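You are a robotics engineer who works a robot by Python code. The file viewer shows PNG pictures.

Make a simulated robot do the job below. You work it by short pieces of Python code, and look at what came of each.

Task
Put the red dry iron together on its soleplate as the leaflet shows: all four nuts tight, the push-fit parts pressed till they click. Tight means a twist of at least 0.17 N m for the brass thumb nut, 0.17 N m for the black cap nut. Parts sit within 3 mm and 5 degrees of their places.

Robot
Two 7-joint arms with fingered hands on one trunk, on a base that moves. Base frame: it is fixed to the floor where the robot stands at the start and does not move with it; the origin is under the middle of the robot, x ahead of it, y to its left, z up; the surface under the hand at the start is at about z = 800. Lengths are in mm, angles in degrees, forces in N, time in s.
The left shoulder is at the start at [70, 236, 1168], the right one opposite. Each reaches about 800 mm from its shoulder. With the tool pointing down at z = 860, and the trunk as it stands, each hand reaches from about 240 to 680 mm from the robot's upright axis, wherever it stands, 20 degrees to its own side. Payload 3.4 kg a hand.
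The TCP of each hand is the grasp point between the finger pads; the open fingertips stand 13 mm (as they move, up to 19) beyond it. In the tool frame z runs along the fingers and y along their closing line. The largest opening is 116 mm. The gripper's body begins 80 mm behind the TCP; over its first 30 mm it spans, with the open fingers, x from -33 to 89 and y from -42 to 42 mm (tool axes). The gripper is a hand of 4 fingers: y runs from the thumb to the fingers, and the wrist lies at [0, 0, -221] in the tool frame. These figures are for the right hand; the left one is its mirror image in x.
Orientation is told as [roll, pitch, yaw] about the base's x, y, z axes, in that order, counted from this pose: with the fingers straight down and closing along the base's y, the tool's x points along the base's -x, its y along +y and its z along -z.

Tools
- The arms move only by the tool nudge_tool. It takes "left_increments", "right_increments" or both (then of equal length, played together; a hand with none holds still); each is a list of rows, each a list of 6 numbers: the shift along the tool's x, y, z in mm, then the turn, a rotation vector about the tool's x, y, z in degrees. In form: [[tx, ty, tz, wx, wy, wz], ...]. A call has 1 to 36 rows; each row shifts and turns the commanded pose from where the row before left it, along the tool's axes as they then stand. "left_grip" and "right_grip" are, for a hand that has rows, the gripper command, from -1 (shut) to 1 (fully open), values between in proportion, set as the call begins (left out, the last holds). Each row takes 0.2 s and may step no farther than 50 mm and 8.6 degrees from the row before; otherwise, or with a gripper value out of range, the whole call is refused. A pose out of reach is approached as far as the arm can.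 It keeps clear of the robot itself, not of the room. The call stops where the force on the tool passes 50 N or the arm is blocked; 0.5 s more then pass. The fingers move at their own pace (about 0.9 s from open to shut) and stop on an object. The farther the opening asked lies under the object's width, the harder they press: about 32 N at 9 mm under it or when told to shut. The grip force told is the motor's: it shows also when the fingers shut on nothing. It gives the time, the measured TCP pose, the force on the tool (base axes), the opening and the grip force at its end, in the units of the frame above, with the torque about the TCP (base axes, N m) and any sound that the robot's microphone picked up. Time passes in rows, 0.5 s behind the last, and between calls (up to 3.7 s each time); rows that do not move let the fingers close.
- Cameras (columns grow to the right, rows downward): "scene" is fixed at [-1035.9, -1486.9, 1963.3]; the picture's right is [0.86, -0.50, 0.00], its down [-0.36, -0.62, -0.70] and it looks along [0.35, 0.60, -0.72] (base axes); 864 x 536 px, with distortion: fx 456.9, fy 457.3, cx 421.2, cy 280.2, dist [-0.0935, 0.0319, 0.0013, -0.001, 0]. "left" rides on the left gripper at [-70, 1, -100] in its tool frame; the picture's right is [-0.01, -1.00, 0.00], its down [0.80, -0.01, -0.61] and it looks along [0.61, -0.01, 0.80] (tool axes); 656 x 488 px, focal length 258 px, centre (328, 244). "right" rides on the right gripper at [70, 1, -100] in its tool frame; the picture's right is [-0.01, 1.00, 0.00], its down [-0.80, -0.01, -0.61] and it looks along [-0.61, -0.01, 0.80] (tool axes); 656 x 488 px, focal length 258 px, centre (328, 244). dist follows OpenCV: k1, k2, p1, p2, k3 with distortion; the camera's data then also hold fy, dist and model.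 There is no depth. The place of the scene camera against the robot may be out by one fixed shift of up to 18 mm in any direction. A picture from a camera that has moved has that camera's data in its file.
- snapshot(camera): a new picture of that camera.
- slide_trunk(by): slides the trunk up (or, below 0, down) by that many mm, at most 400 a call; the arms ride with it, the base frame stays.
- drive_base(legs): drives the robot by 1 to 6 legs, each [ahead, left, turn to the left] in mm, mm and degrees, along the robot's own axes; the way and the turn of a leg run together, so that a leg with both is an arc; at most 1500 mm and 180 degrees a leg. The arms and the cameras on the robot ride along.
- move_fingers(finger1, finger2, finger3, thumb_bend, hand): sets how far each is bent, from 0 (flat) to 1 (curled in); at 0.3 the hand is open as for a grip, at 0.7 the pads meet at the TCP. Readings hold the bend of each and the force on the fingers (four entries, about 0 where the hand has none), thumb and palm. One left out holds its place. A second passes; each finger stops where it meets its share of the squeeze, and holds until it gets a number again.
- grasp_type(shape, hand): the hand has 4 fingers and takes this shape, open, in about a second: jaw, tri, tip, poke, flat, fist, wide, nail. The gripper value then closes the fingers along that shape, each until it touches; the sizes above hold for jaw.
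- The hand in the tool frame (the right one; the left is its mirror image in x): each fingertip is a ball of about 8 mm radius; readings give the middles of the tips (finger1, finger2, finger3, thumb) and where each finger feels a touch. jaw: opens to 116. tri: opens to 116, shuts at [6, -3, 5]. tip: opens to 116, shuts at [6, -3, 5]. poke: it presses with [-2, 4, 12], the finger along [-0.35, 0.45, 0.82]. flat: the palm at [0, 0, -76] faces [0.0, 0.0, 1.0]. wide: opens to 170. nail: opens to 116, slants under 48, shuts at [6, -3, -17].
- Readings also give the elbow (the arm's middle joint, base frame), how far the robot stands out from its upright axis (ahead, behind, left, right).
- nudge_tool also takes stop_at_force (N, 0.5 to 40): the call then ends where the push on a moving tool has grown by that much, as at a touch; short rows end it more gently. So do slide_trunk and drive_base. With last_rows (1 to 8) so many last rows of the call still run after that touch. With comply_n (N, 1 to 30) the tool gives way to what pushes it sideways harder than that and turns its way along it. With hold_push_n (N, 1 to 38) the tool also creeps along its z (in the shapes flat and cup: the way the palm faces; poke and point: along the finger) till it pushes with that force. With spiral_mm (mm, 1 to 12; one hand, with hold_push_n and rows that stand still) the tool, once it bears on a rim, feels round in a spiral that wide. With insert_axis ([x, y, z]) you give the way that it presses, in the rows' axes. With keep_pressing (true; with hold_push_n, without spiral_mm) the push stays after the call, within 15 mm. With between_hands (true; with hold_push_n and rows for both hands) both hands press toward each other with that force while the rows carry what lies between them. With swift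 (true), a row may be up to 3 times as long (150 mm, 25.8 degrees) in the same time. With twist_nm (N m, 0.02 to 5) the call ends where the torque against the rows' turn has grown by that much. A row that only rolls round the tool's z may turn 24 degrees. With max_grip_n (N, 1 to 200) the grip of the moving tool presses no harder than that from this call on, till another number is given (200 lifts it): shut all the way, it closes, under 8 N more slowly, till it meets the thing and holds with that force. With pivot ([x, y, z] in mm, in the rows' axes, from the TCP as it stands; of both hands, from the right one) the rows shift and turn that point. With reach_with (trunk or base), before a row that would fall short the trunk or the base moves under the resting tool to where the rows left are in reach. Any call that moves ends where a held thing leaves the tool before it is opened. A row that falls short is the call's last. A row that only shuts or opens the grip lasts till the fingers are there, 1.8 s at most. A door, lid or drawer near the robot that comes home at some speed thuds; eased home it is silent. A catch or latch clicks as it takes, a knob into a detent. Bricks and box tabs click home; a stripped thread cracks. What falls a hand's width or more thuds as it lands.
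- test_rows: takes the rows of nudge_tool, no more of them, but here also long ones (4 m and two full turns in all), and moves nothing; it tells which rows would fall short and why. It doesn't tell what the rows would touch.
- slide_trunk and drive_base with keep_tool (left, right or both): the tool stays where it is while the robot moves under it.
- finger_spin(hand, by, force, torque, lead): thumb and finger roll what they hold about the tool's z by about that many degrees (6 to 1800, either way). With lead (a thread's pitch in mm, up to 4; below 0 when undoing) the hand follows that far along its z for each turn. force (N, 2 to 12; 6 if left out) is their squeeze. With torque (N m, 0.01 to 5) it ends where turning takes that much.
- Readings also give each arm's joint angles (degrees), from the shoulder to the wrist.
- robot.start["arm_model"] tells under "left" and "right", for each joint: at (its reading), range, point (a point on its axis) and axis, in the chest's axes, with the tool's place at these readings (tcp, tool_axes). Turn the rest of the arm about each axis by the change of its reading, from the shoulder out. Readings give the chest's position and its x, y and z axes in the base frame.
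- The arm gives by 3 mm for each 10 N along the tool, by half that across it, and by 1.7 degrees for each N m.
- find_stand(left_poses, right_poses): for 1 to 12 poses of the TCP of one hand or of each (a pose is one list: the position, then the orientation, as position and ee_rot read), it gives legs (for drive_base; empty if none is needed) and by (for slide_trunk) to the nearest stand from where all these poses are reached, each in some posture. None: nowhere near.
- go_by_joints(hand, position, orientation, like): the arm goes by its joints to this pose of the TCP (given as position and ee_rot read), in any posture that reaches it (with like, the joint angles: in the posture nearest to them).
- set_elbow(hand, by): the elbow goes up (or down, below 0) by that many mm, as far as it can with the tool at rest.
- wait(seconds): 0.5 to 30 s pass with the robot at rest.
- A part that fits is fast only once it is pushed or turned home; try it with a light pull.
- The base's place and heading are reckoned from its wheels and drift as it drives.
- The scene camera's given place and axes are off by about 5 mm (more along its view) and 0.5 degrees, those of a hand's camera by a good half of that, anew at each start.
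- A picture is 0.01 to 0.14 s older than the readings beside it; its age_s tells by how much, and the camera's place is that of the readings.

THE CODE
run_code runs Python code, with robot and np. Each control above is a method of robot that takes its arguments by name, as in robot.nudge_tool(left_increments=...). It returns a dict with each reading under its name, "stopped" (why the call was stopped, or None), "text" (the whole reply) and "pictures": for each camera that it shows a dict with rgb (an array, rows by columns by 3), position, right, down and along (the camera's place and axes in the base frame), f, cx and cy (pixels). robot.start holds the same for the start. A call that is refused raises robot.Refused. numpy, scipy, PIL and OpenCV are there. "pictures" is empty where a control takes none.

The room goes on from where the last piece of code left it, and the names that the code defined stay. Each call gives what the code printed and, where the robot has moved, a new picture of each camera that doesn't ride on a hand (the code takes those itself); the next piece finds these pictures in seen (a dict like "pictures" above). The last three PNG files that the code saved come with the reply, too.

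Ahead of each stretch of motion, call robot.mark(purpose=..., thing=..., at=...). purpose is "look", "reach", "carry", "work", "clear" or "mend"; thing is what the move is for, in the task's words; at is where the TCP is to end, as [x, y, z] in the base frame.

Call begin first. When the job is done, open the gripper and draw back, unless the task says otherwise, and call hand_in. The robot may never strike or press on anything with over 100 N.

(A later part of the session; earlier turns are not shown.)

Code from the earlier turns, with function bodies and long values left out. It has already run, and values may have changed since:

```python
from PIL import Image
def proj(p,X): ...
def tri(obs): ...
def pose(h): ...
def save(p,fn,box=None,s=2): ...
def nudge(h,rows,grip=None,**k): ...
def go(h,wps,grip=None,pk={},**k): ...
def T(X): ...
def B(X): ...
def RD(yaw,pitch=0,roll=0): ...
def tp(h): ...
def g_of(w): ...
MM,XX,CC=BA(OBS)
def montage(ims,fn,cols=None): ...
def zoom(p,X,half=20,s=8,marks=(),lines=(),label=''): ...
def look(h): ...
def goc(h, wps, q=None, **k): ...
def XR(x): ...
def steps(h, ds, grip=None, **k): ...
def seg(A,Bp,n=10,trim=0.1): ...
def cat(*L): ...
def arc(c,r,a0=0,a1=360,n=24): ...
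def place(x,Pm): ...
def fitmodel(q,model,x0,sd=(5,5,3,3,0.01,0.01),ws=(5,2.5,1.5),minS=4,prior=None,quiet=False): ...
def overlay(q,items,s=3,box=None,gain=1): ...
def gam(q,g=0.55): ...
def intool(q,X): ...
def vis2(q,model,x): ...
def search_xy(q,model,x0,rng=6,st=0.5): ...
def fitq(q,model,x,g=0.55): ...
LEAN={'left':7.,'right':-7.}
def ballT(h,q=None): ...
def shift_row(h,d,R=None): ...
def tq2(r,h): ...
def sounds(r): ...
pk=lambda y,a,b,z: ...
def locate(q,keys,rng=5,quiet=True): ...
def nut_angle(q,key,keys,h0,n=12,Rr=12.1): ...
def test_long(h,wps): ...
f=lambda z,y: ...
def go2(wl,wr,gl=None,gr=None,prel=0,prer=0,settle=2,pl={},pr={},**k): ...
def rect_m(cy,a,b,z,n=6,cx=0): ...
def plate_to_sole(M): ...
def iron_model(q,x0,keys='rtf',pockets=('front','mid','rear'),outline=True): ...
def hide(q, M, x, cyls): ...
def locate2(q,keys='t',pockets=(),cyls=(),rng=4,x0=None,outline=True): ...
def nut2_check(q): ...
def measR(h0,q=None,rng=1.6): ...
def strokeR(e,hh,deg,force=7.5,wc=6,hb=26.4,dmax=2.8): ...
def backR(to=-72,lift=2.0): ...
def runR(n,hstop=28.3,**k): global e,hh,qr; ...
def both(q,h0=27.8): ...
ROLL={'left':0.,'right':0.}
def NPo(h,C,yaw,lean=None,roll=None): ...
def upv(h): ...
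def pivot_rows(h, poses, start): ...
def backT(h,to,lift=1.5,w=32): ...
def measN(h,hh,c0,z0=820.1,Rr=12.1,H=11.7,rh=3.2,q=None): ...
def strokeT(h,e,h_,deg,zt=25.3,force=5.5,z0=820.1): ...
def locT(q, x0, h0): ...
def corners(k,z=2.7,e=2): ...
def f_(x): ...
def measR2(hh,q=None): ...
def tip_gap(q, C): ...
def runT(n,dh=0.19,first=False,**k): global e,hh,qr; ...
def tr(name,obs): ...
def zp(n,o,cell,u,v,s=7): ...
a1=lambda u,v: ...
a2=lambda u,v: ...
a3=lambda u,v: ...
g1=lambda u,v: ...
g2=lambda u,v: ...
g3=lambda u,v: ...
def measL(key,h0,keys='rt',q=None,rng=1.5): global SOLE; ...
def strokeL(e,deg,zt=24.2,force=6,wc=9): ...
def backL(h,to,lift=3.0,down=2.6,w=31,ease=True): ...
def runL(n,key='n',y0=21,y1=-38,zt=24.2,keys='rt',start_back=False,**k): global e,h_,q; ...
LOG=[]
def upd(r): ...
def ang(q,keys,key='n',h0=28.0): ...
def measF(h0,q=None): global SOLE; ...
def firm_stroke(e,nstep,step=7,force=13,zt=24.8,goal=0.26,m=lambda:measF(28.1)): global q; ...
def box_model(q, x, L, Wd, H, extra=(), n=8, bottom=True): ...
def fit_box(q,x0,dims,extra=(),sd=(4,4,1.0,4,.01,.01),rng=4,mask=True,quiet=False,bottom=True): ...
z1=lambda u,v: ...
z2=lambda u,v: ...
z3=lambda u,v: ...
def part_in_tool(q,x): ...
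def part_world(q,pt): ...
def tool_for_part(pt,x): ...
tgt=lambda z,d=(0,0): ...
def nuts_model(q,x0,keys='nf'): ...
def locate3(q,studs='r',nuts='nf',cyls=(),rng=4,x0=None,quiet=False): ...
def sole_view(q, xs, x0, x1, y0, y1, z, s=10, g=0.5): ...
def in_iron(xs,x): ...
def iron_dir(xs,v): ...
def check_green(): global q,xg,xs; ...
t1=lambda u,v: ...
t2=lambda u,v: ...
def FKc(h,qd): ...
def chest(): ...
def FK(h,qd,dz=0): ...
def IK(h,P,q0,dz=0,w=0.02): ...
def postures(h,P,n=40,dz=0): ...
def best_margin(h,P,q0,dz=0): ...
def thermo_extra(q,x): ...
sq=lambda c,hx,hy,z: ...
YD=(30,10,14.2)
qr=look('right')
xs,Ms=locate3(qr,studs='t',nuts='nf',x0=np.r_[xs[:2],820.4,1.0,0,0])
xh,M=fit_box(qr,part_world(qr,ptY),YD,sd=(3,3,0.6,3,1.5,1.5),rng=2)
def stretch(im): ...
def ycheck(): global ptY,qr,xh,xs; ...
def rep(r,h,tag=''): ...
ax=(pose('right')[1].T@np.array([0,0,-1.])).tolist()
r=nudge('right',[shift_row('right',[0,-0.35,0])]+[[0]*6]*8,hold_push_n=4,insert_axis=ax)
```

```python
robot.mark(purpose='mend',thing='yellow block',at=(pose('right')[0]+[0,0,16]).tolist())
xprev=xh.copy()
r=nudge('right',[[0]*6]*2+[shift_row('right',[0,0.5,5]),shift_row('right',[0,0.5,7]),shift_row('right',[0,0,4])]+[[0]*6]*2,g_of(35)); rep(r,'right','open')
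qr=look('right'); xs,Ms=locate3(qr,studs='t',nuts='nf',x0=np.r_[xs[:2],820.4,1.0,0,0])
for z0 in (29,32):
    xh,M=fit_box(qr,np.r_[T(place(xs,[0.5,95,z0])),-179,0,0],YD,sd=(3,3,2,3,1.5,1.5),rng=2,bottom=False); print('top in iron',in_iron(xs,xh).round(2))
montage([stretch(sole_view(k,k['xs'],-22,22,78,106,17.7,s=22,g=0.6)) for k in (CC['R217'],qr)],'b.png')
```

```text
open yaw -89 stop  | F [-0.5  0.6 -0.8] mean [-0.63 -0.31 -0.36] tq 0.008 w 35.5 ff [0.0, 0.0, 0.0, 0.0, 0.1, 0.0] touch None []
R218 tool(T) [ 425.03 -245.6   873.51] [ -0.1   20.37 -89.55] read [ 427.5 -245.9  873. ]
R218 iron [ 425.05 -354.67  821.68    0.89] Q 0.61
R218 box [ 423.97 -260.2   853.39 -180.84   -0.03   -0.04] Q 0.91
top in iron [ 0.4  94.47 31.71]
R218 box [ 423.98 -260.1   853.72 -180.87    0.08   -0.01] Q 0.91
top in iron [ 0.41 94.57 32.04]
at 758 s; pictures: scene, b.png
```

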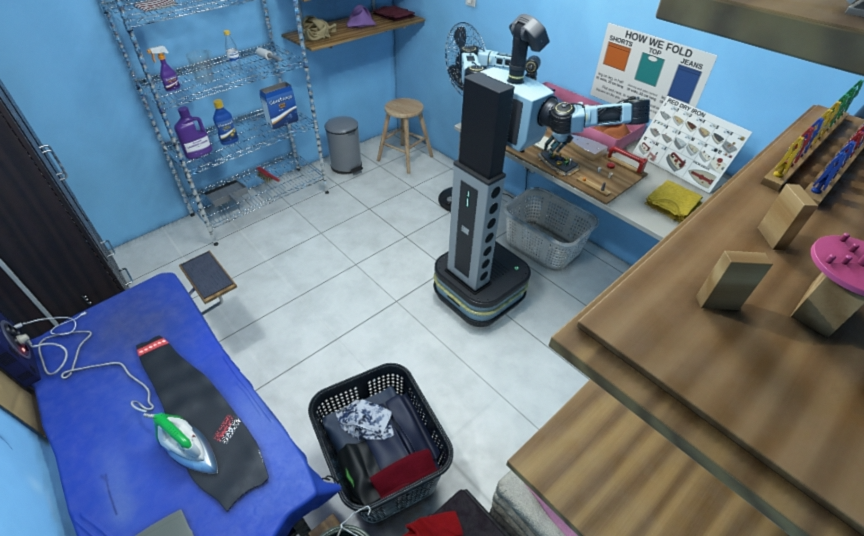

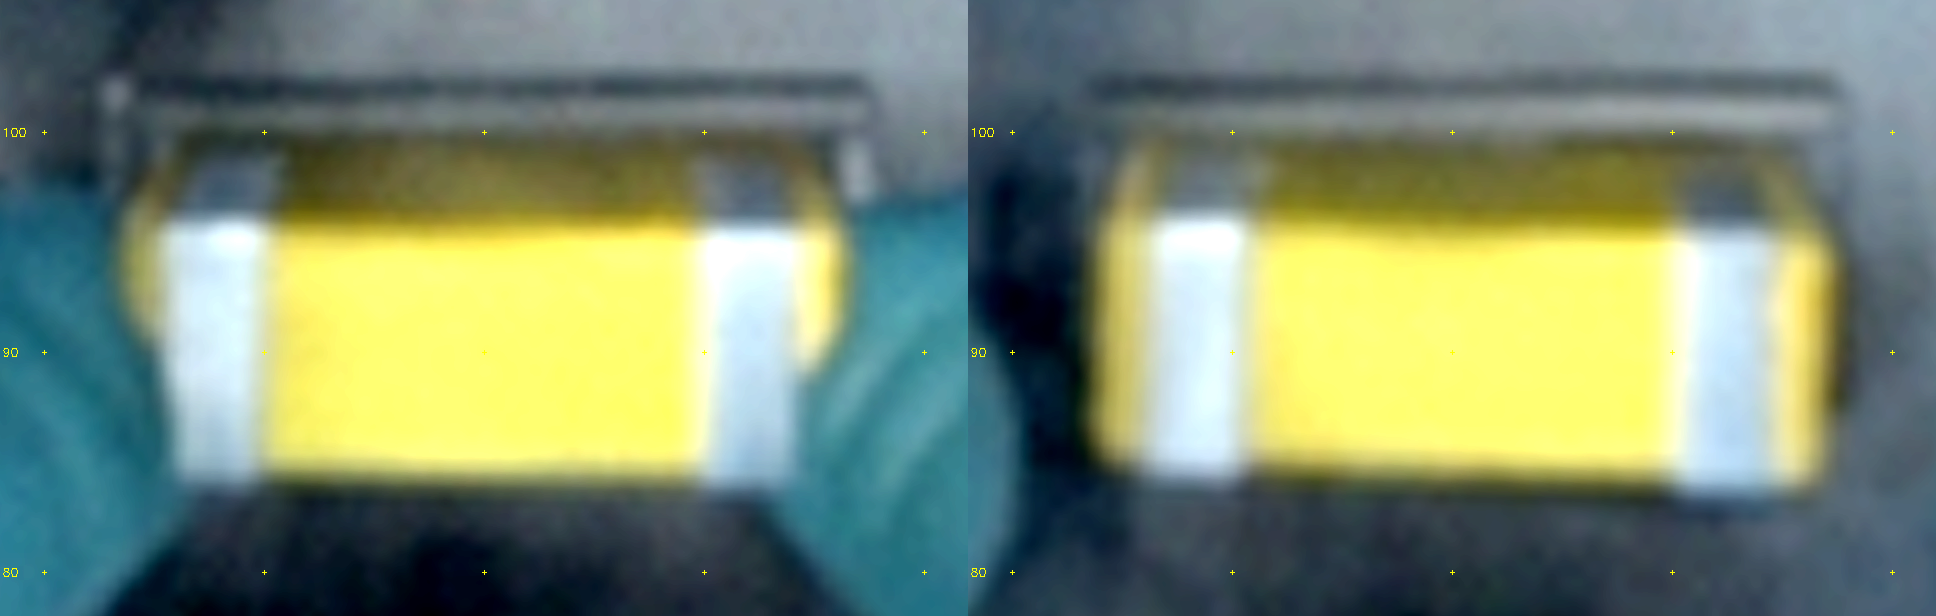

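```python
xtop=xh.copy(); Cy=np.r_[xh[:2],xh[2]-2.0]
robot.mark(purpose='mend',thing='yellow block',at=NPo('right',Cy,-90)[0].tolist())
r=goc('right',[NPo('right',Cy,-90.0)],qr,pk=dict(vmax=5,settle=1)); 
qr=look('right'); xs,Ms=locate3(qr,studs='t',nuts='nf',x0=np.r_[xs[:2],820.8,1.0,0,0])
xh,M=fit_box(qr,np.r_[T(place(xs,[0.4,94.6,31.8])),-180.8,0,0],YD,sd=(3,3,1,3,.5,.5),rng=2,bottom=False); print('top in iron',in_iron(xs,xh).round(2),'ball in iron',in_iron(xs,ballT('right',qr)).round(2))
u,v=proj(qr,B(xh[:3])).astype(int)
Image.fromarray(overlay(qr,[place(xh,M[0])],s=6,box=(u-100,v-90,u+100,v+90),gain=1.9)).save('a.png')
```

```text
R219 tool(T) [ 423.75 -244.87  862.31] [  0.14  19.98 -89.46] read [ 424.6 -245.1  861.5]
R219 iron [ 425.28 -354.51  820.75    0.82] Q 0.60
R219 box [ 424.31 -259.94  852.49 -180.42   -0.23   -0.02] Q 0.91
top in iron [ 0.39 94.57 31.74] ball in iron [-0.02 93.5  30.37]
at 760 s; pictures: scene, a.png
```

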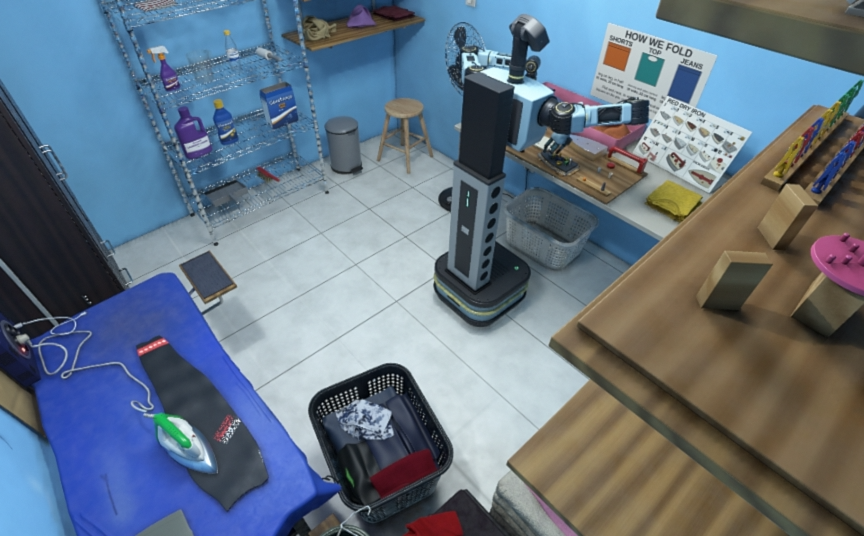

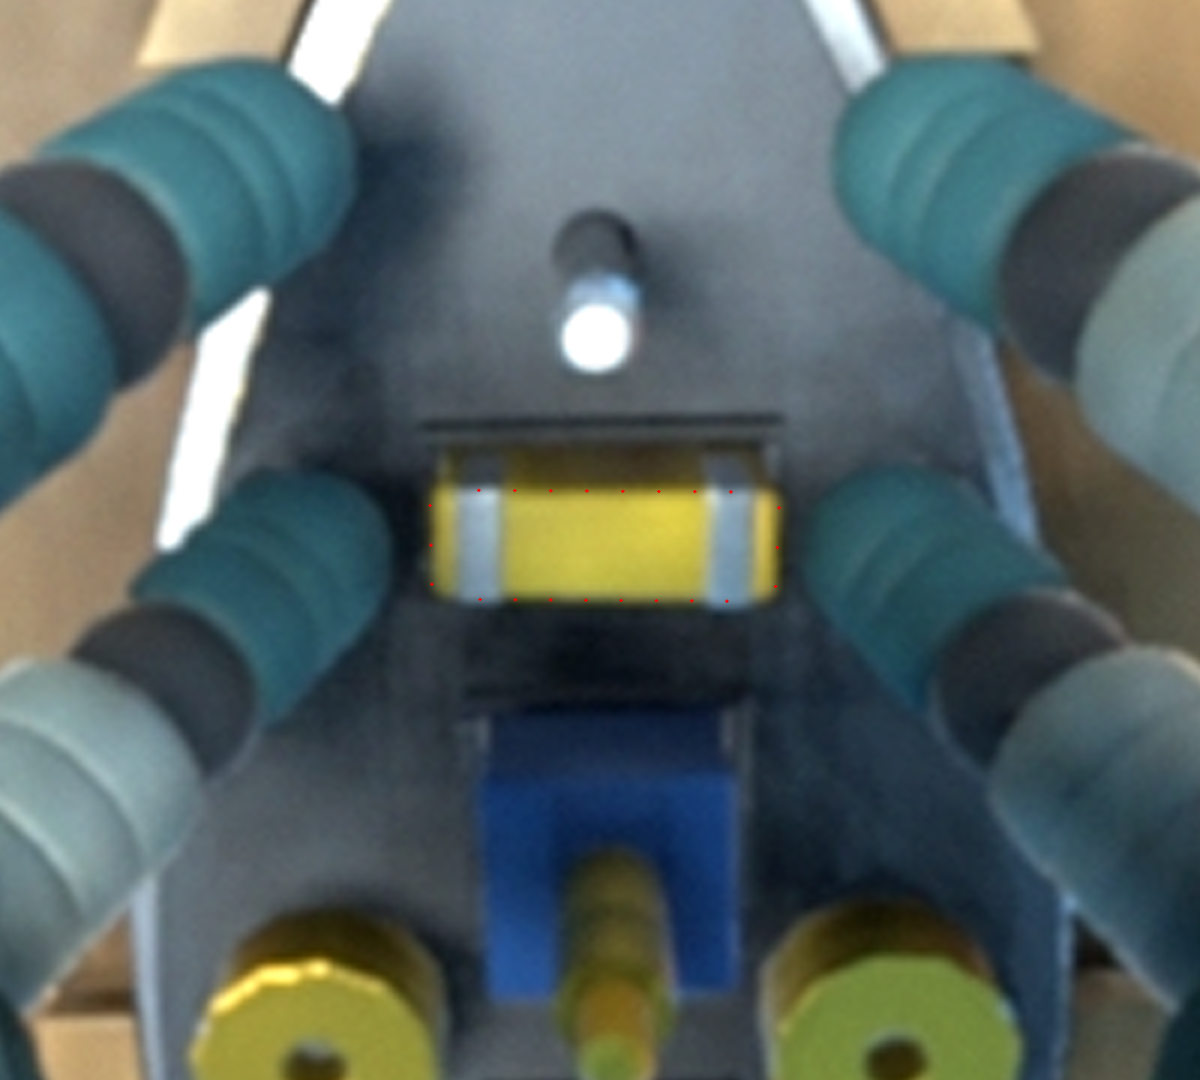

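```python
r=nudge('right',[shift_row('right',[0.4,1.0,-1.2])]+[[0]*6]*4,g_of(16),max_grip_n=8); rep(r,'right','pinch'); print(r['right_fingertips'])
robot.mark(purpose='work',thing='yellow block',at=(pose('right')[0]+[0,0,-3]).tolist())
r=steps('right',[[0,0,-0.8]]*5+[[0,0,0]]*3); rep(r,'right','press'); print(r['right_fingertips'])
ptY=part_in_tool(qr,xh)
qr=look('right'); xs,Ms=locate3(qr,studs='t',nuts='nf',x0=np.r_[xs[:2],820.8,1.0,0,0])
xh,M=fit_box(qr,np.r_[T(place(xs,[0.4,94.6,31.])),-180,0,0],YD,sd=(3,3,1.5,3,.5,.5),rng=2,bottom=False); print('top in iron',in_iron(xs,xh).round(2),'ball in iron',in_iron(xs,ballT('right',qr)).round(2))
u,v=proj(qr,B(xh[:3])).astype(int)
Image.fromarray(overlay(qr,[place(xh,M[0])],s=6,box=(u-100,v-90,u+100,v+90),gain=1.9)).save('a.png')
```

```text
pinch yaw -89 stop  | F [-1.3  0.9  1.1] mean [-0.75 -0.15  0.5 ] tq -0.010 w 21.0 ff [0.0, 7.2, 8.7, 0.0, 0.0, 0.0] touch [None, [-17.7, 16.0, 4.2], [-18.6, -14.7, 5.2], None] []
[[19.1, 8.1, 1.6], [-18.9, 21.8, 5.6], [-18.2, -19.4, 5.3], [18.8, -11.6, 2.2]]
  || heard: snap
press yaw -90 stop  | F [-2.3 -0.9  6. ] mean [-2.94 -0.73  6.27] tq -0.023 w 20.9 ff [0.0, 7.8, 10.7, 0.0, 0.0, 0.0] touch [None, [-18.9, 15.9, 4.3], [-18.9, -13.9, 4.7], None] ['heard: snap']
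[[19.1, 8.1, 1.6], [-19.1, 22.7, 3.6], [-18.2, -19.4, 5.3], [18.8, -11.6, 2.2]]
R220 tool(T) [ 424.55 -245.01  859.41] [  0.13  19.79 -89.55] read [ 425.2 -244.2  859. ]
R220 iron [ 426.15 -355.59  821.04    0.99] Q 0.60
R220 box [ 424.05 -260.65  852.96 -179.48   -0.08    0.04] Q 1.00
top in iron [-0.47 94.97 31.91] ball in iron [ 0.16 94.41 27.23]
at 763 s; pictures: scene, a.png
```

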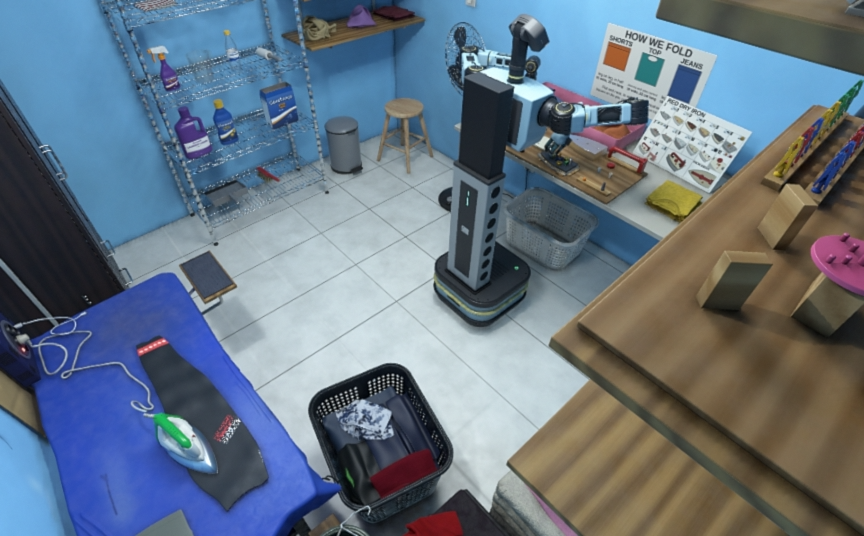

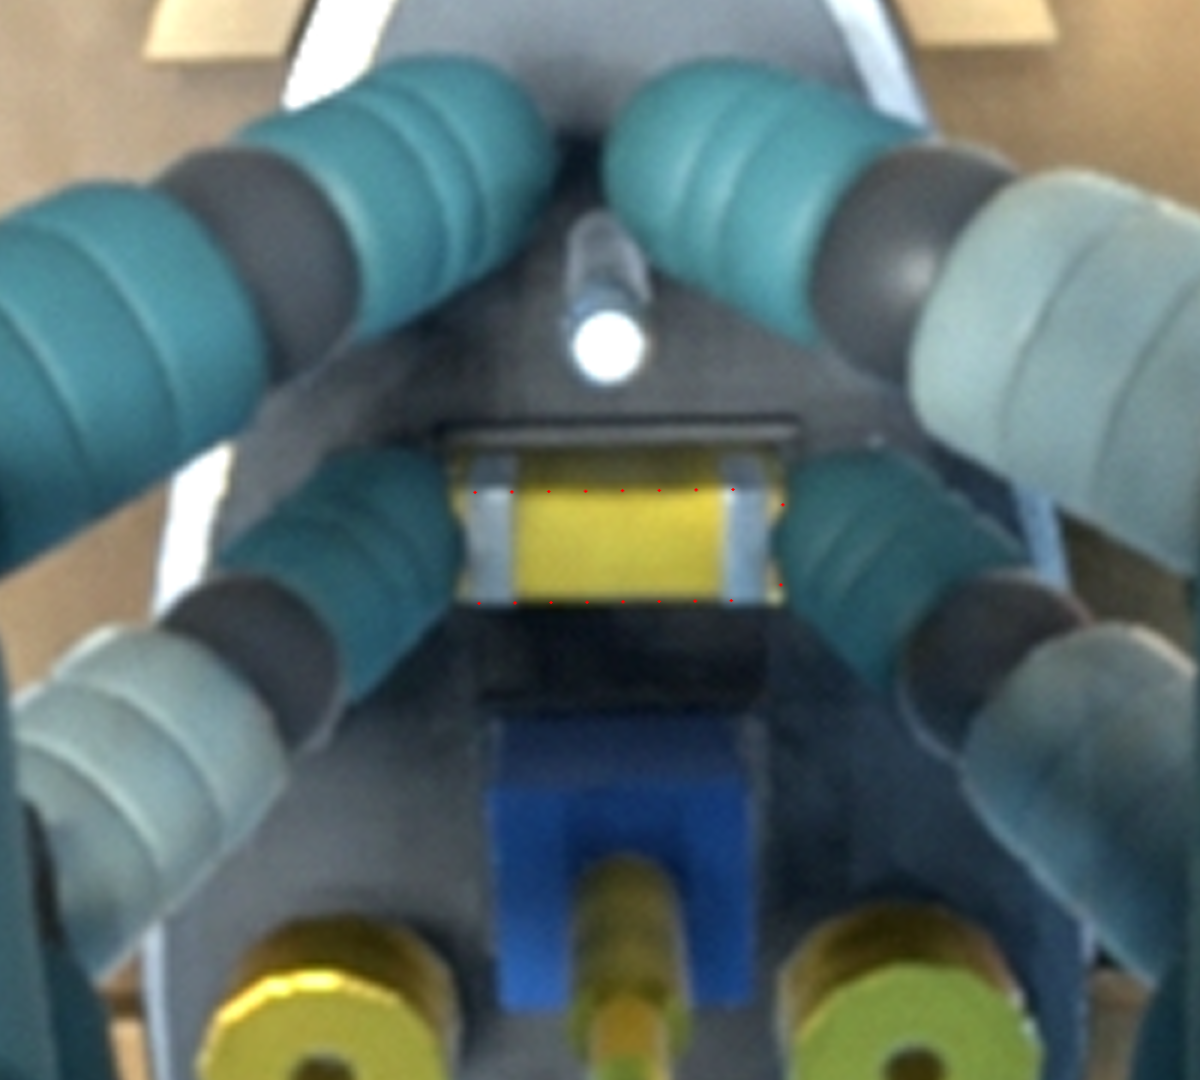

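```python
r=steps('right',[[-0.3,0,1.5],[-0.3,0,1.5],[0,0,1.0],[0,0,0.6]]+[[0,0,0]]*3); rep(r,'right','pull'); print(tp('right'))
# spacers in the last pictures
for n in ('R205','R206','R207','R209'):
    k=CC[n]; 
    for nm,c in (('sp2',[528.5,-454,837]),('sp1',[529,-513,837])):
        uv=proj(k,B(c))
        if 10<uv[0]<646 and 10<uv[1]<478:
            print(n,nm,uv.round(0))
montage([zoom(CC['R205'],B([528.5,-454,837]),20,10),zoom(CC['R205'],B([529,-513,837]),20,10),zoom(CC['R209'],B([528.5,-454,837]),30,7),zoom(CC['R209'],B([529,-513,837]),40,5),zoom(CC['R197'],B([529,-513,837]),30,7),zoom(CC['L204'],B([528,-454,830]),40,5)],'a.png',cols=3)
```

```text
pull yaw -89 stop  | F [-1.1 -0.8 -1.6] mean [-1.07 -1.53 -3.06] tq -0.023 w 20.9 ff [0.1, 7.1, 8.1, 0.1, 0.0, 0.0] touch [None, [-19.1, 15.7, 4.5], [-19.5, -14.4, 5.2], None] []
(array([ 425.36878693, -243.45431831,  860.3       ]), array([  0.1,  20. , -89.4]))
R205 sp2 [331. 162.]
R205 sp1 [273. 125.]
R206 sp2 [330. 151.]
R206 sp1 [217.  78.]
R207 sp2 [329. 154.]
R207 sp1 [199.  70.]
R209 sp2 [330. 151.]
R209 sp1 [197.  65.]
at 764 s; pictures: scene, a.png
```

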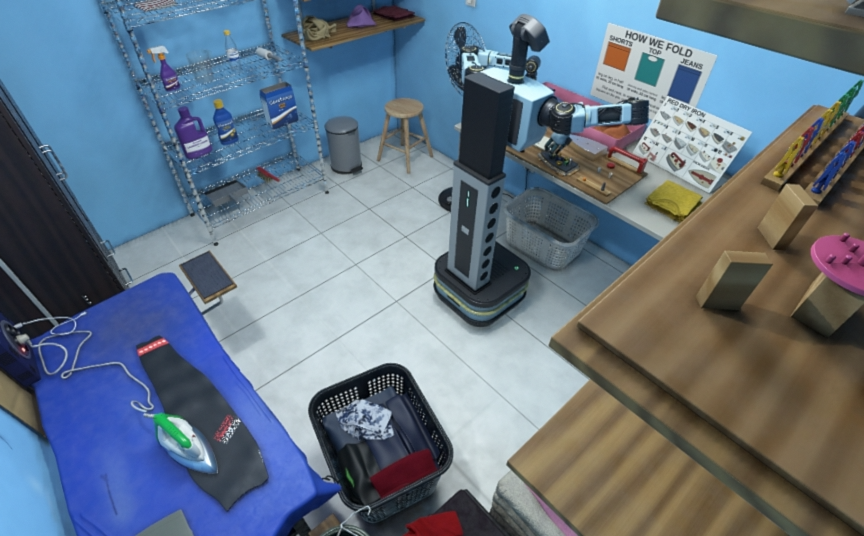

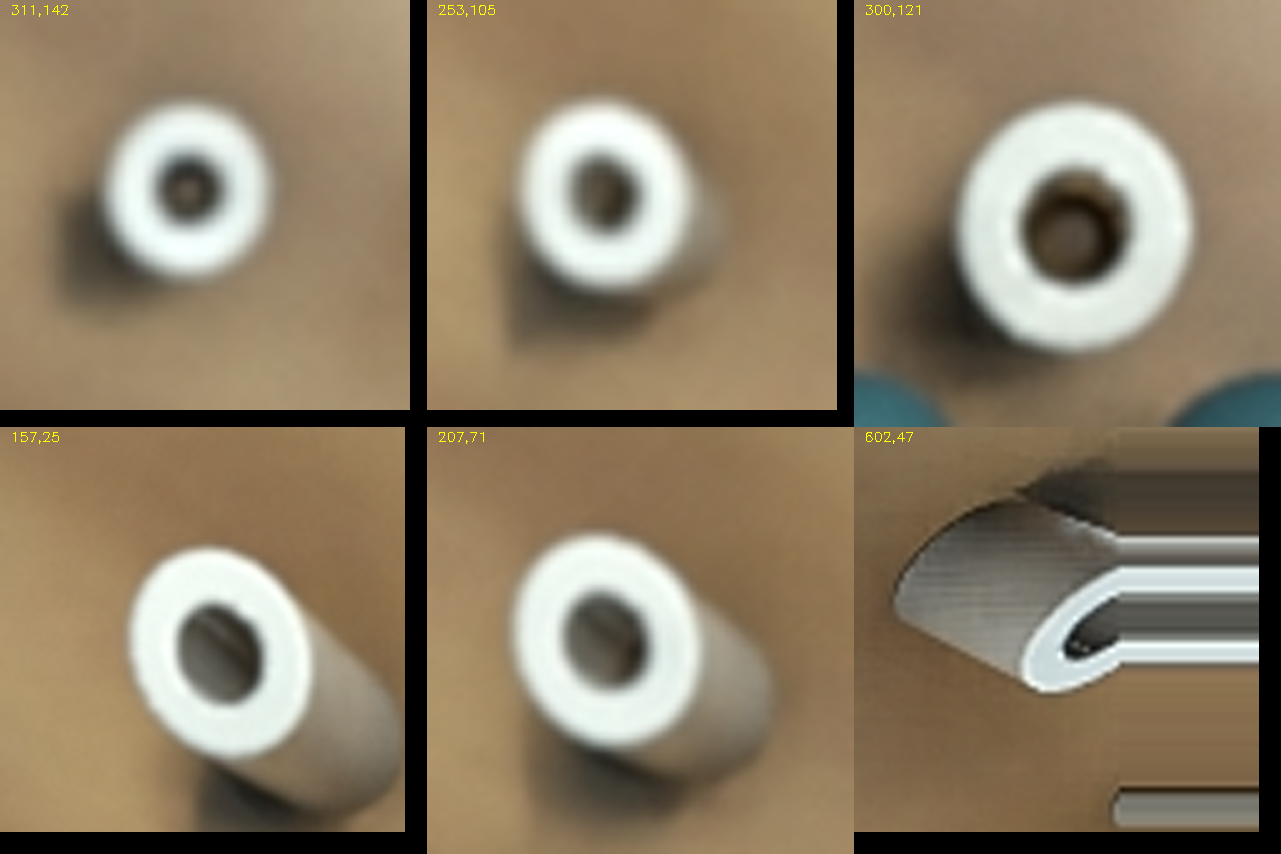

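```python
def tube_model(q,x,R,rb,H,n=16,bottom=True):
    # a tube with its top's middle at the origin
    p,Q_=XR(np.array(x,float)); d=Q_.T@(p-q['position']); az=np.degrees(np.arctan2(d[1],d[0])); el=np.degrees(np.arctan2(np.hypot(d[0],d[1]),-d[2]))
    L=[arc([0,0,0],R,0,360*(1-1/n),n)]
    if rb: L.append(arc([0,0,0],rb,0,330,12))
    if el>10 and bottom:
        L.append(arc([0,0,-H],R,az+180-65,az+180+65,10)); nn=np.array([-np.sin(np.radians(az)),np.cos(np.radians(az)),0])
        for s in (1,-1): L.append(seg(s*nn*R+[0,0,-3],s*nn*R+[0,0,-H],6,0.05))
    return cat(*L)
def fit_tube(q,x0,dims,sd=(4,4,0.5,.01,.01,.01),rng=3,quiet=False,bottom=True,g=0.8):
    x0=np.array(x0,float); M=vis2(q,tube_model(q,x0,*dims,bottom=bottom),x0); G=gam(q,g)
    x=search_xy(G,M,x0,rng,0.4); x=fitmodel(G,M,x,sd=sd,ws=(2.5,1.5,1.5),prior=np.r_[x[:2],x0[2:]],minS=1.5,quiet=True)
    if not quiet: print(q['name'],'tube',x.round(2),'Q %.2f'%fitq(q,M,x))
    return x,M
SD_=(7.1,3.4,24.5); ims=[]
for nm,c in (('sp2',[528.5,-454,837]),('sp1',[529,-514,837])):
    obs=[]
    for n in ('R197','R205','R206','R209'):
        k=CC[n]; x,M=fit_tube(k,c+[0,0,0],SD_); obs.append((k,*proj(k,B(x[:3]))))
        u,v=proj(k,B(x[:3])).astype(int); ims.append(overlay(k,[place(x,M[0])],s=6,box=(u-28,v-28,u+42,v+42)))
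    X,res=tri(obs); print(nm,T(X).round(2),res)
montage(ims,'a.png',cols=4)
```

```text
R197 tube [ 529.36 -456.11  836.41    0.      0.     -0.  ] Q 0.75
R205 tube [ 528.22 -455.79  836.94   -0.      0.     -0.  ] Q 0.86
R206 tube [ 529.21 -453.34  835.72    0.      0.     -0.  ] Q 0.89
R209 tube [ 528.97 -453.25  835.3     0.      0.     -0.  ] Q 1.00
sp2 [ 528.4  -454.99  807.93] [array([ 2.5, -0. ]), array([0.7, 0.8]), array([-1.8, -0.8]), array([-2.6, -0.7])]
R197 tube [ 530.39 -515.74  835.79    0.     -0.     -0.  ] Q 0.80
R205 tube [ 529.27 -515.42  836.78   -0.     -0.     -0.  ] Q 0.90
R206 tube [ 530.14 -512.52  834.76    0.     -0.     -0.  ] Q 0.80
R209 tube [ 529.91 -512.47  834.5     0.     -0.     -0.  ] Q 0.84
sp1 [ 529.75 -519.87  821.  ] [array([3.2, 0.6]), array([-0.7,  0.2]), array([-1.8, -1.2]), array([-0.7,  0.1])]
at 764 s; pictures: a.png
```

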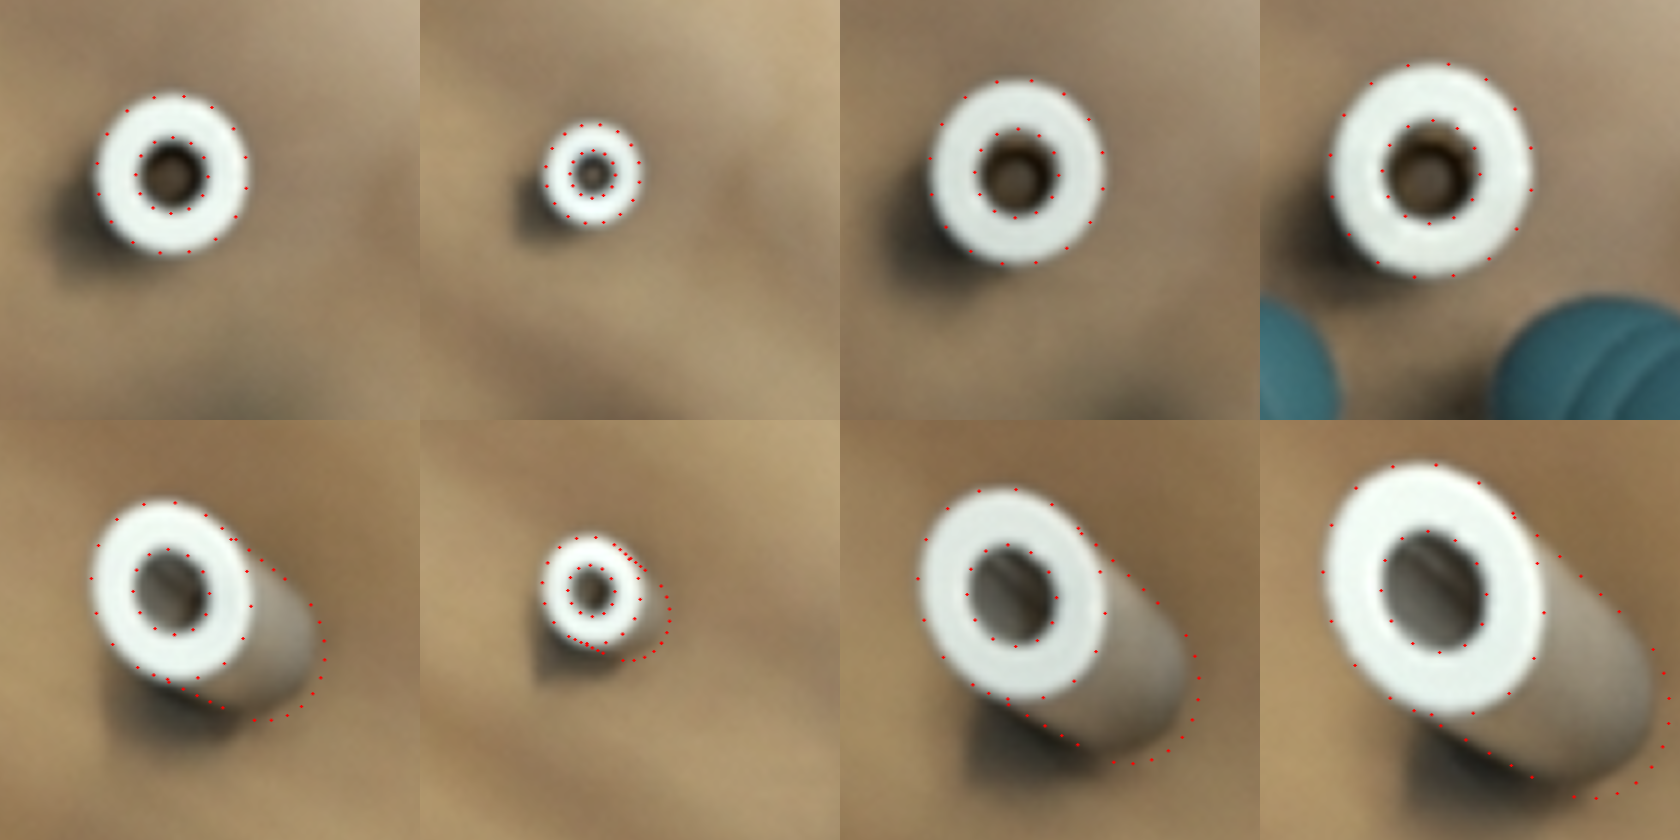

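```python
SD_=(7.15,3.4,20.3)
for n in ('R206','R209'):
    k=CC[n]; x,M=fit_tube(k,[530,-512.5,833,0,0,0],SD_,sd=(4,4,1.5,.01,.01,.01))
Cs=np.array([529.0,-453.6,828.5])
robot.mark(purpose='clear',thing='yellow block',at=(pose('right')[0]+[0,0,50]).tolist())
r=nudge('right',[shift_row('right',[0,0,-1.2]),[0]*6],g_of(35)); rep(r,'right','open')
c=ballT('right')
robot.mark(purpose='reach',thing='spacer',at=NPo('right',Cs,-90)[0].tolist())
wps=[NPo('right',[c[0],c[1],900],-90),NPo('right',[470,-310,905],-88),NPo('right',[529,-440,890],-88),NPo('right',Cs+[0,0,22],-88)]
test_long('right',wps+[NPo('right',Cs,-88)])
r=go('right',wps[:1],pk=dict(vmax=25)); qI=look('right'); save(qI,'r.png',s=2)
r=go('right',wps[1:],grip=g_of(25),pk=dict(vmax=35,blend=20,settle=2)); rep(r,'right'); print(r['right_joint angles'])
qr=look('right'); xsp,M=fit_tube(qr,[529,-453.6,832.8,0,0,0],SD_); print('ball',ballT('right',qr).round(2))
u,v=proj(qr,B(xsp[:3])).astype(int); Image.fromarray(overlay(qr,[place(xsp,M[0])],s=6,box=(u-90,v-70,u+90,v+70))).save('a.png')
```

```text
R206 tube [ 530.07 -513.6   832.17    0.      0.     -0.  ] Q 0.88
R209 tube [ 529.82 -513.65  832.17    0.      0.     -0.  ] Q 0.90
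open yaw -90 stop  | F [ 1.2 -0.6 -0.5] mean None tq -0.040 w 34.6 ff [0.0, 0.1, 0.0, 0.0, 0.0, 0.1] touch None []
every row is in reach
right fingertips at the last pose, as now bent (base frame): [[616.0, -318.0, 842.0], [624.0, -353.0, 829.0], [573.0, -363.0, 829.0], [566.0, -328.0, 842.0]]
R221 tool(T) [ 426.1  -244.39  910.64] [  0.01  19.91 -89.96] read [ 425.8 -243.6  910.7]
 yaw -88 stop  | F [0.4 0.2 0.9] mean [ 0.11  0.17 -0.11] tq -0.017 w 24.8 ff [0.0, 0.0, 0.1, 0.0, 0.0, 0.0] touch None []
[104.5, 72.5, -124.0, 112.2, 104.8, -58.5, 29.0]
R222 tool(T) [ 526.11 -437.94  862.01] [ -0.02  20.12 -88.13] read [ 527.5 -439.6  861.2]
R222 tube [ 527.86 -454.95  833.12   -0.     -0.     -0.  ] Q 0.92
ball [ 526.63 -454.05  850.78]
at 769 s; pictures: scene, r.png, a.png
```

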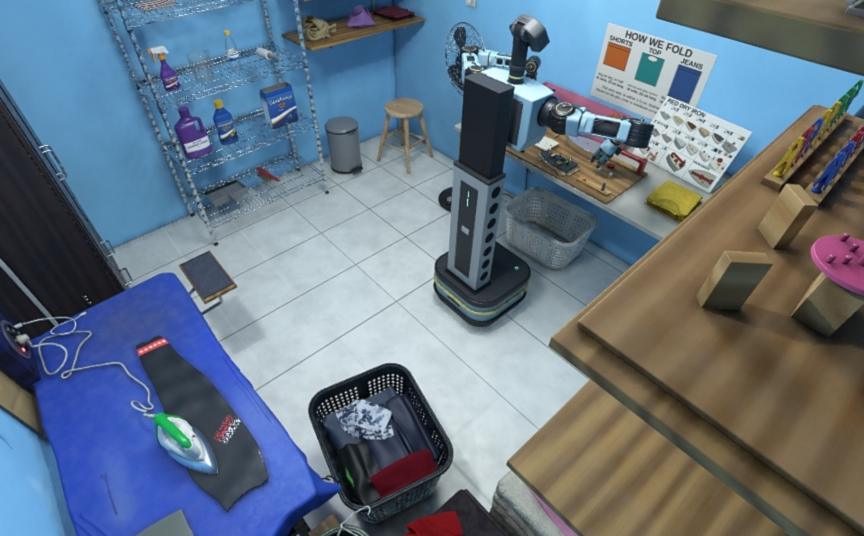

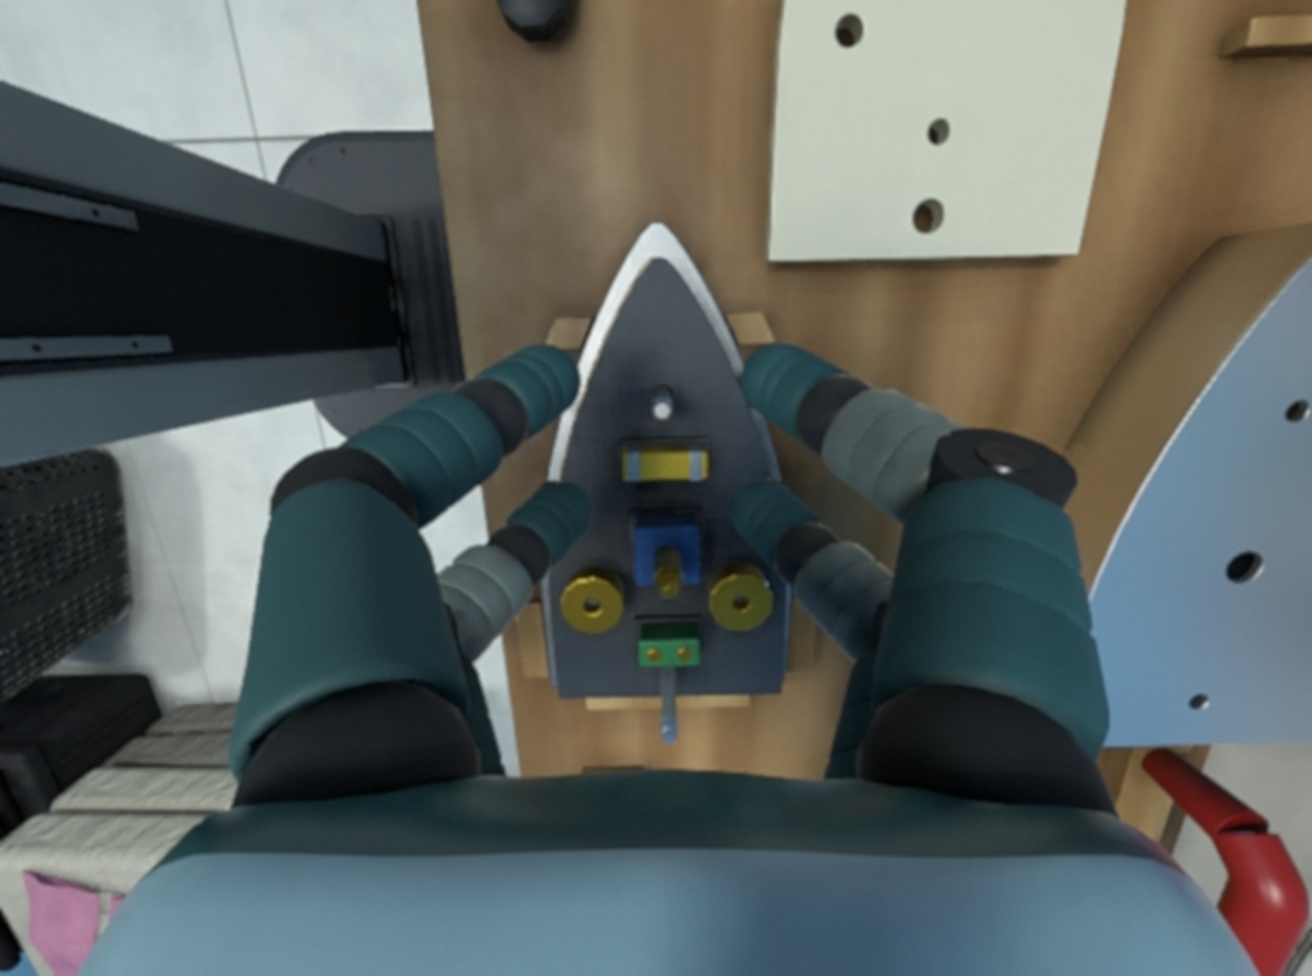

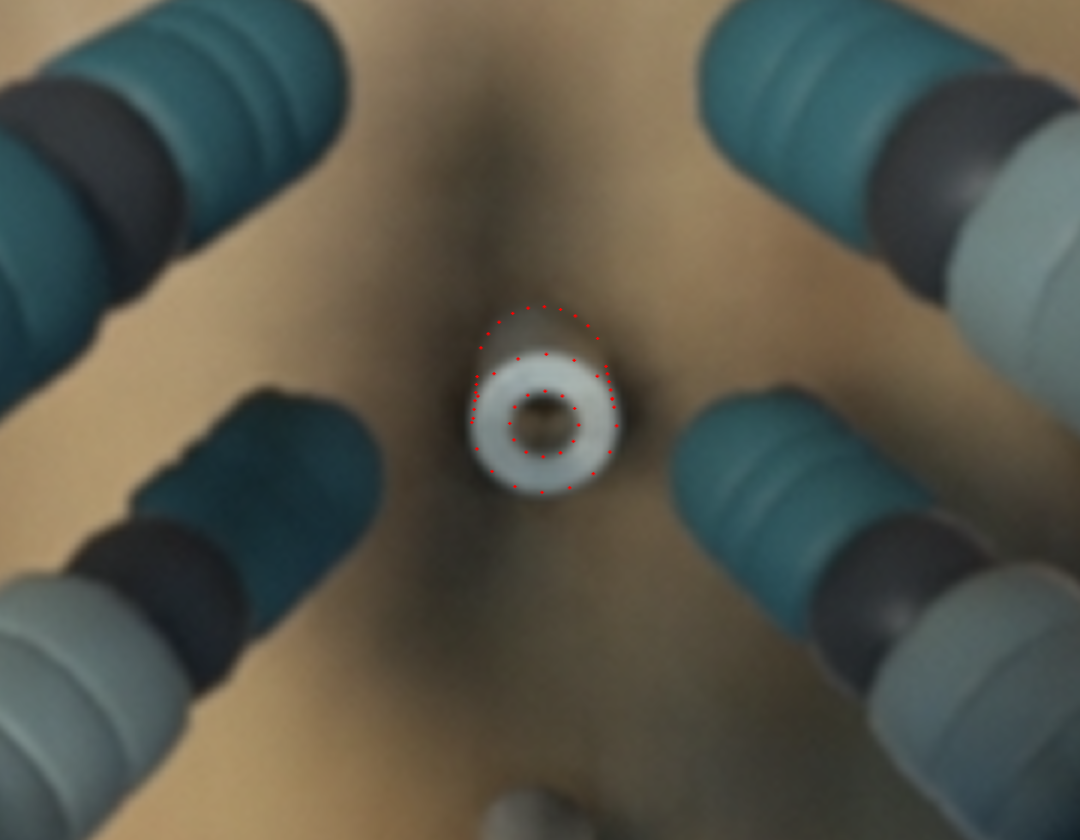

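```python
def pinch_tube(h,q,xsp,dims,dz,yw,wc,gn,tag):
    Cs=np.r_[xsp[:2],xsp[2]-dz]
    r=goc(h,[NPo(h,Cs+[0,0,10],yw),NPo(h,Cs,yw)],q,pk=dict(vmax=9,blend=3,settle=2)); rep(r,h,'down')
    q=look(h); xsp,M=fit_tube(q,xsp,dims,rng=2); e=np.r_[xsp[:2],xsp[2]-dz]-ballT(h,q); print('err',e.round(2))
    if np.abs(e[:2]).max()>2.5: return q,xsp,M
    r=nudge(h,[shift_row(h,e*0.85)]+[[0]*6]*5,g_of(wc),max_grip_n=gn); rep(r,h,'pinch'); print(r[h+'_fingertips'])
    q=look(h); xsp,M=fit_tube(q,xsp,dims,sd=(4,4,0.3,.01,2,2),rng=2); print('in tool',intool(q,B(xsp[:3])).round(2))
    return q,xsp,M
qr,xsp,M=pinch_tube('right',qr,np.r_[xsp[:2],832.6,0,0,0],SD_,5.5,-88,4,5,'spacer')
u,v=proj(qr,B(xsp[:3])).astype(int); Image.fromarray(overlay(qr,[place(xsp,M[0])],s=7,box=(u-70,v-90,u+70,v+50))).save('a.png')
```

```text
down yaw -88 stop  | F [-0.9 -0.4 -0.1] mean [ 0.11  0.04 -0.25] tq 0.024 w 24.8 ff [0.1, 0.1, 0.0, 0.1, 0.1, 0.1] touch None []
R223 tool(T) [ 527.96 -437.96  839.62] [  0.03  20.11 -88.06] read [ 528.  -438.3  839.3]
R223 tube [ 528.19 -455.83  833.31    0.      0.     -0.  ] Q 0.92
err [-0.32 -1.76 -0.58]
pinch yaw -88 stop  | F [ 0.7 -0.7 -0.3] mean [ 0.16 -0.2   0.01] tq -0.041 w 8.1 ff [0.1, 4.5, 4.6, 0.0, 0.0, 0.1] touch [None, [-17.7, 7.2, 5.8], [-18.1, -5.8, 4.1], None] []
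[[19.4, 5.4, 1.7], [-18.6, 13.8, 4.0], [-18.1, -12.0, 4.5], [18.3, -7.3, 2.8]]
R224 tool(T) [ 527.87 -440.02  837.84] [  0.05  20.07 -88.06] read [ 529.3 -438.5  838.2]
R224 tube [ 528.5  -455.79  833.43    0.      0.87    0.04] Q 0.97
in tool [-16.34   0.1   -1.27]
at 772 s; pictures: scene, a.png
```

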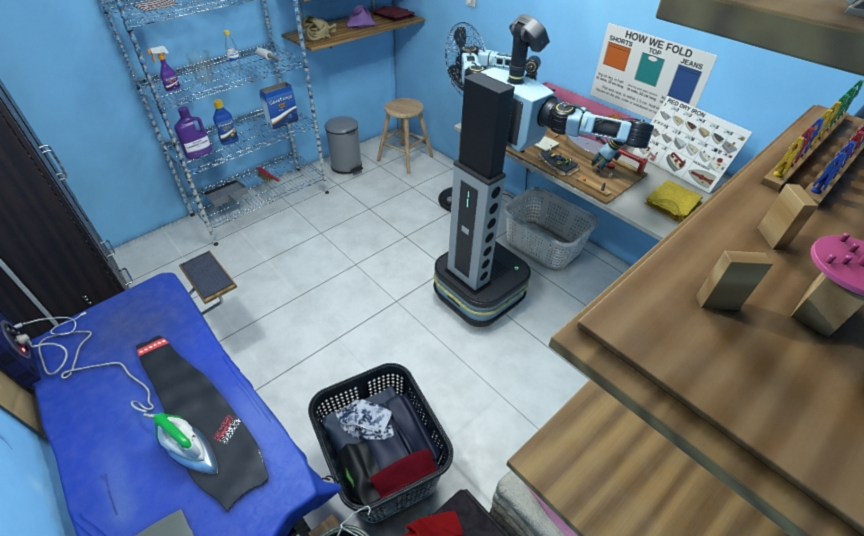

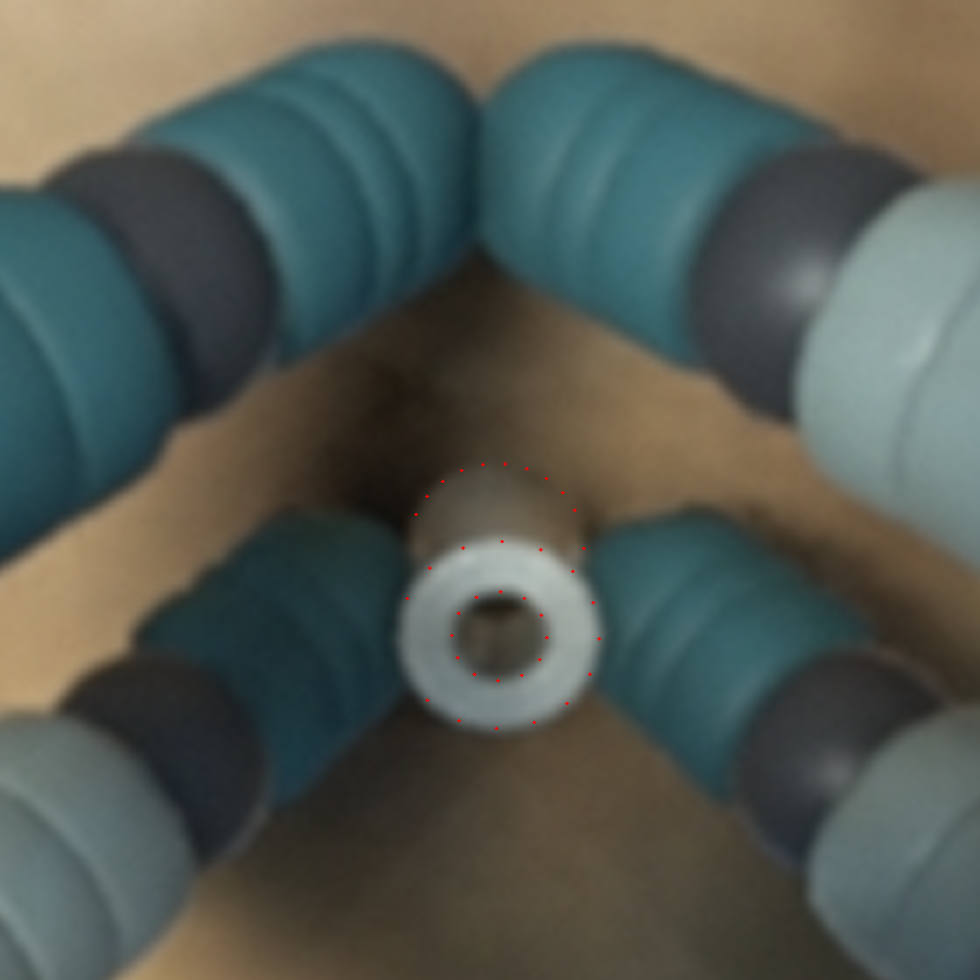

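```python
ptS=part_in_tool(qr,np.r_[xsp[:3],0,0,0])
SOLR=np.array([426.2,-355.3,820.7,0.95,0,0]); St=T(place(SOLR,[0,118,56.2])); print(St)
def tube_pose(pt,top,h='right',yw=-88):
    R=RD(yw,LEAN[h],ROLL[h]); return (B(top)-R@pt[0],R)
robot.mark(purpose='carry',thing='spacer',at=tube_pose(ptS,St+[0,0,-21])[0].tolist())
wps=[tube_pose(ptS,[527,-452,890]),tube_pose(ptS,[480,-350,925]),tube_pose(ptS,St+[4,-12,48]),tube_pose(ptS,St+[0,0,20.3+20])]
r=goc('right',wps,qr,pk=dict(vmax=30,blend=15,settle=2)); rep(r,'right','hover'); print(r['right_joint angles'])
qr=look('right'); xs,Ms=locate3(qr,studs='t',nuts='nf',x0=SOLR)
xh,M=fit_tube(qr,np.r_[part_world(qr,ptS)[:3],0,0,0],SD_,sd=(3,3,0.3,.01,2,2),rng=2)
print('top',in_iron(xs,xh).round(2),'bottom',in_iron(xs,T(place(xh,[0,0,-20.3]))).round(2))
u,v=proj(qr,B(xh[:3])).astype(int); Image.fromarray(overlay(qr,[place(xh,M[0]),place(xs,Ms[0])],s=7,box=(u-70,v-80,u+70,v+70),gain=1.6)).save('a.png')
```

```text
[ 424.24357555 -237.31621974  876.9       ]
hover yaw -88 stop  | F [-0.2 -0.2 -0.1] mean [-0.07  0.28 -0.27] tq 0.014 w 7.8 ff [0.0, 4.2, 4.2, 0.0, 0.1, 0.1] touch [None, [-17.3, 8.1, 4.4], [-18.6, -5.6, 4.5], None] []
[108.0, 43.2, -114.7, 135.3, 92.2, -52.6, 86.3]
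R225 tool(T) [ 421.91 -222.54  921.71] [ -0.5   19.73 -87.78] read [ 423.7 -221.3  920.5]
R225 iron [ 424.67 -354.6   822.56    1.01] Q 0.71
R225 tube [ 422.91 -237.56  917.57   -0.      1.58   -0.29] Q 0.97
top [  0.31 117.06  95.01] bottom [  0.42 117.62  74.72]
at 776 s; pictures: scene, a.png
```

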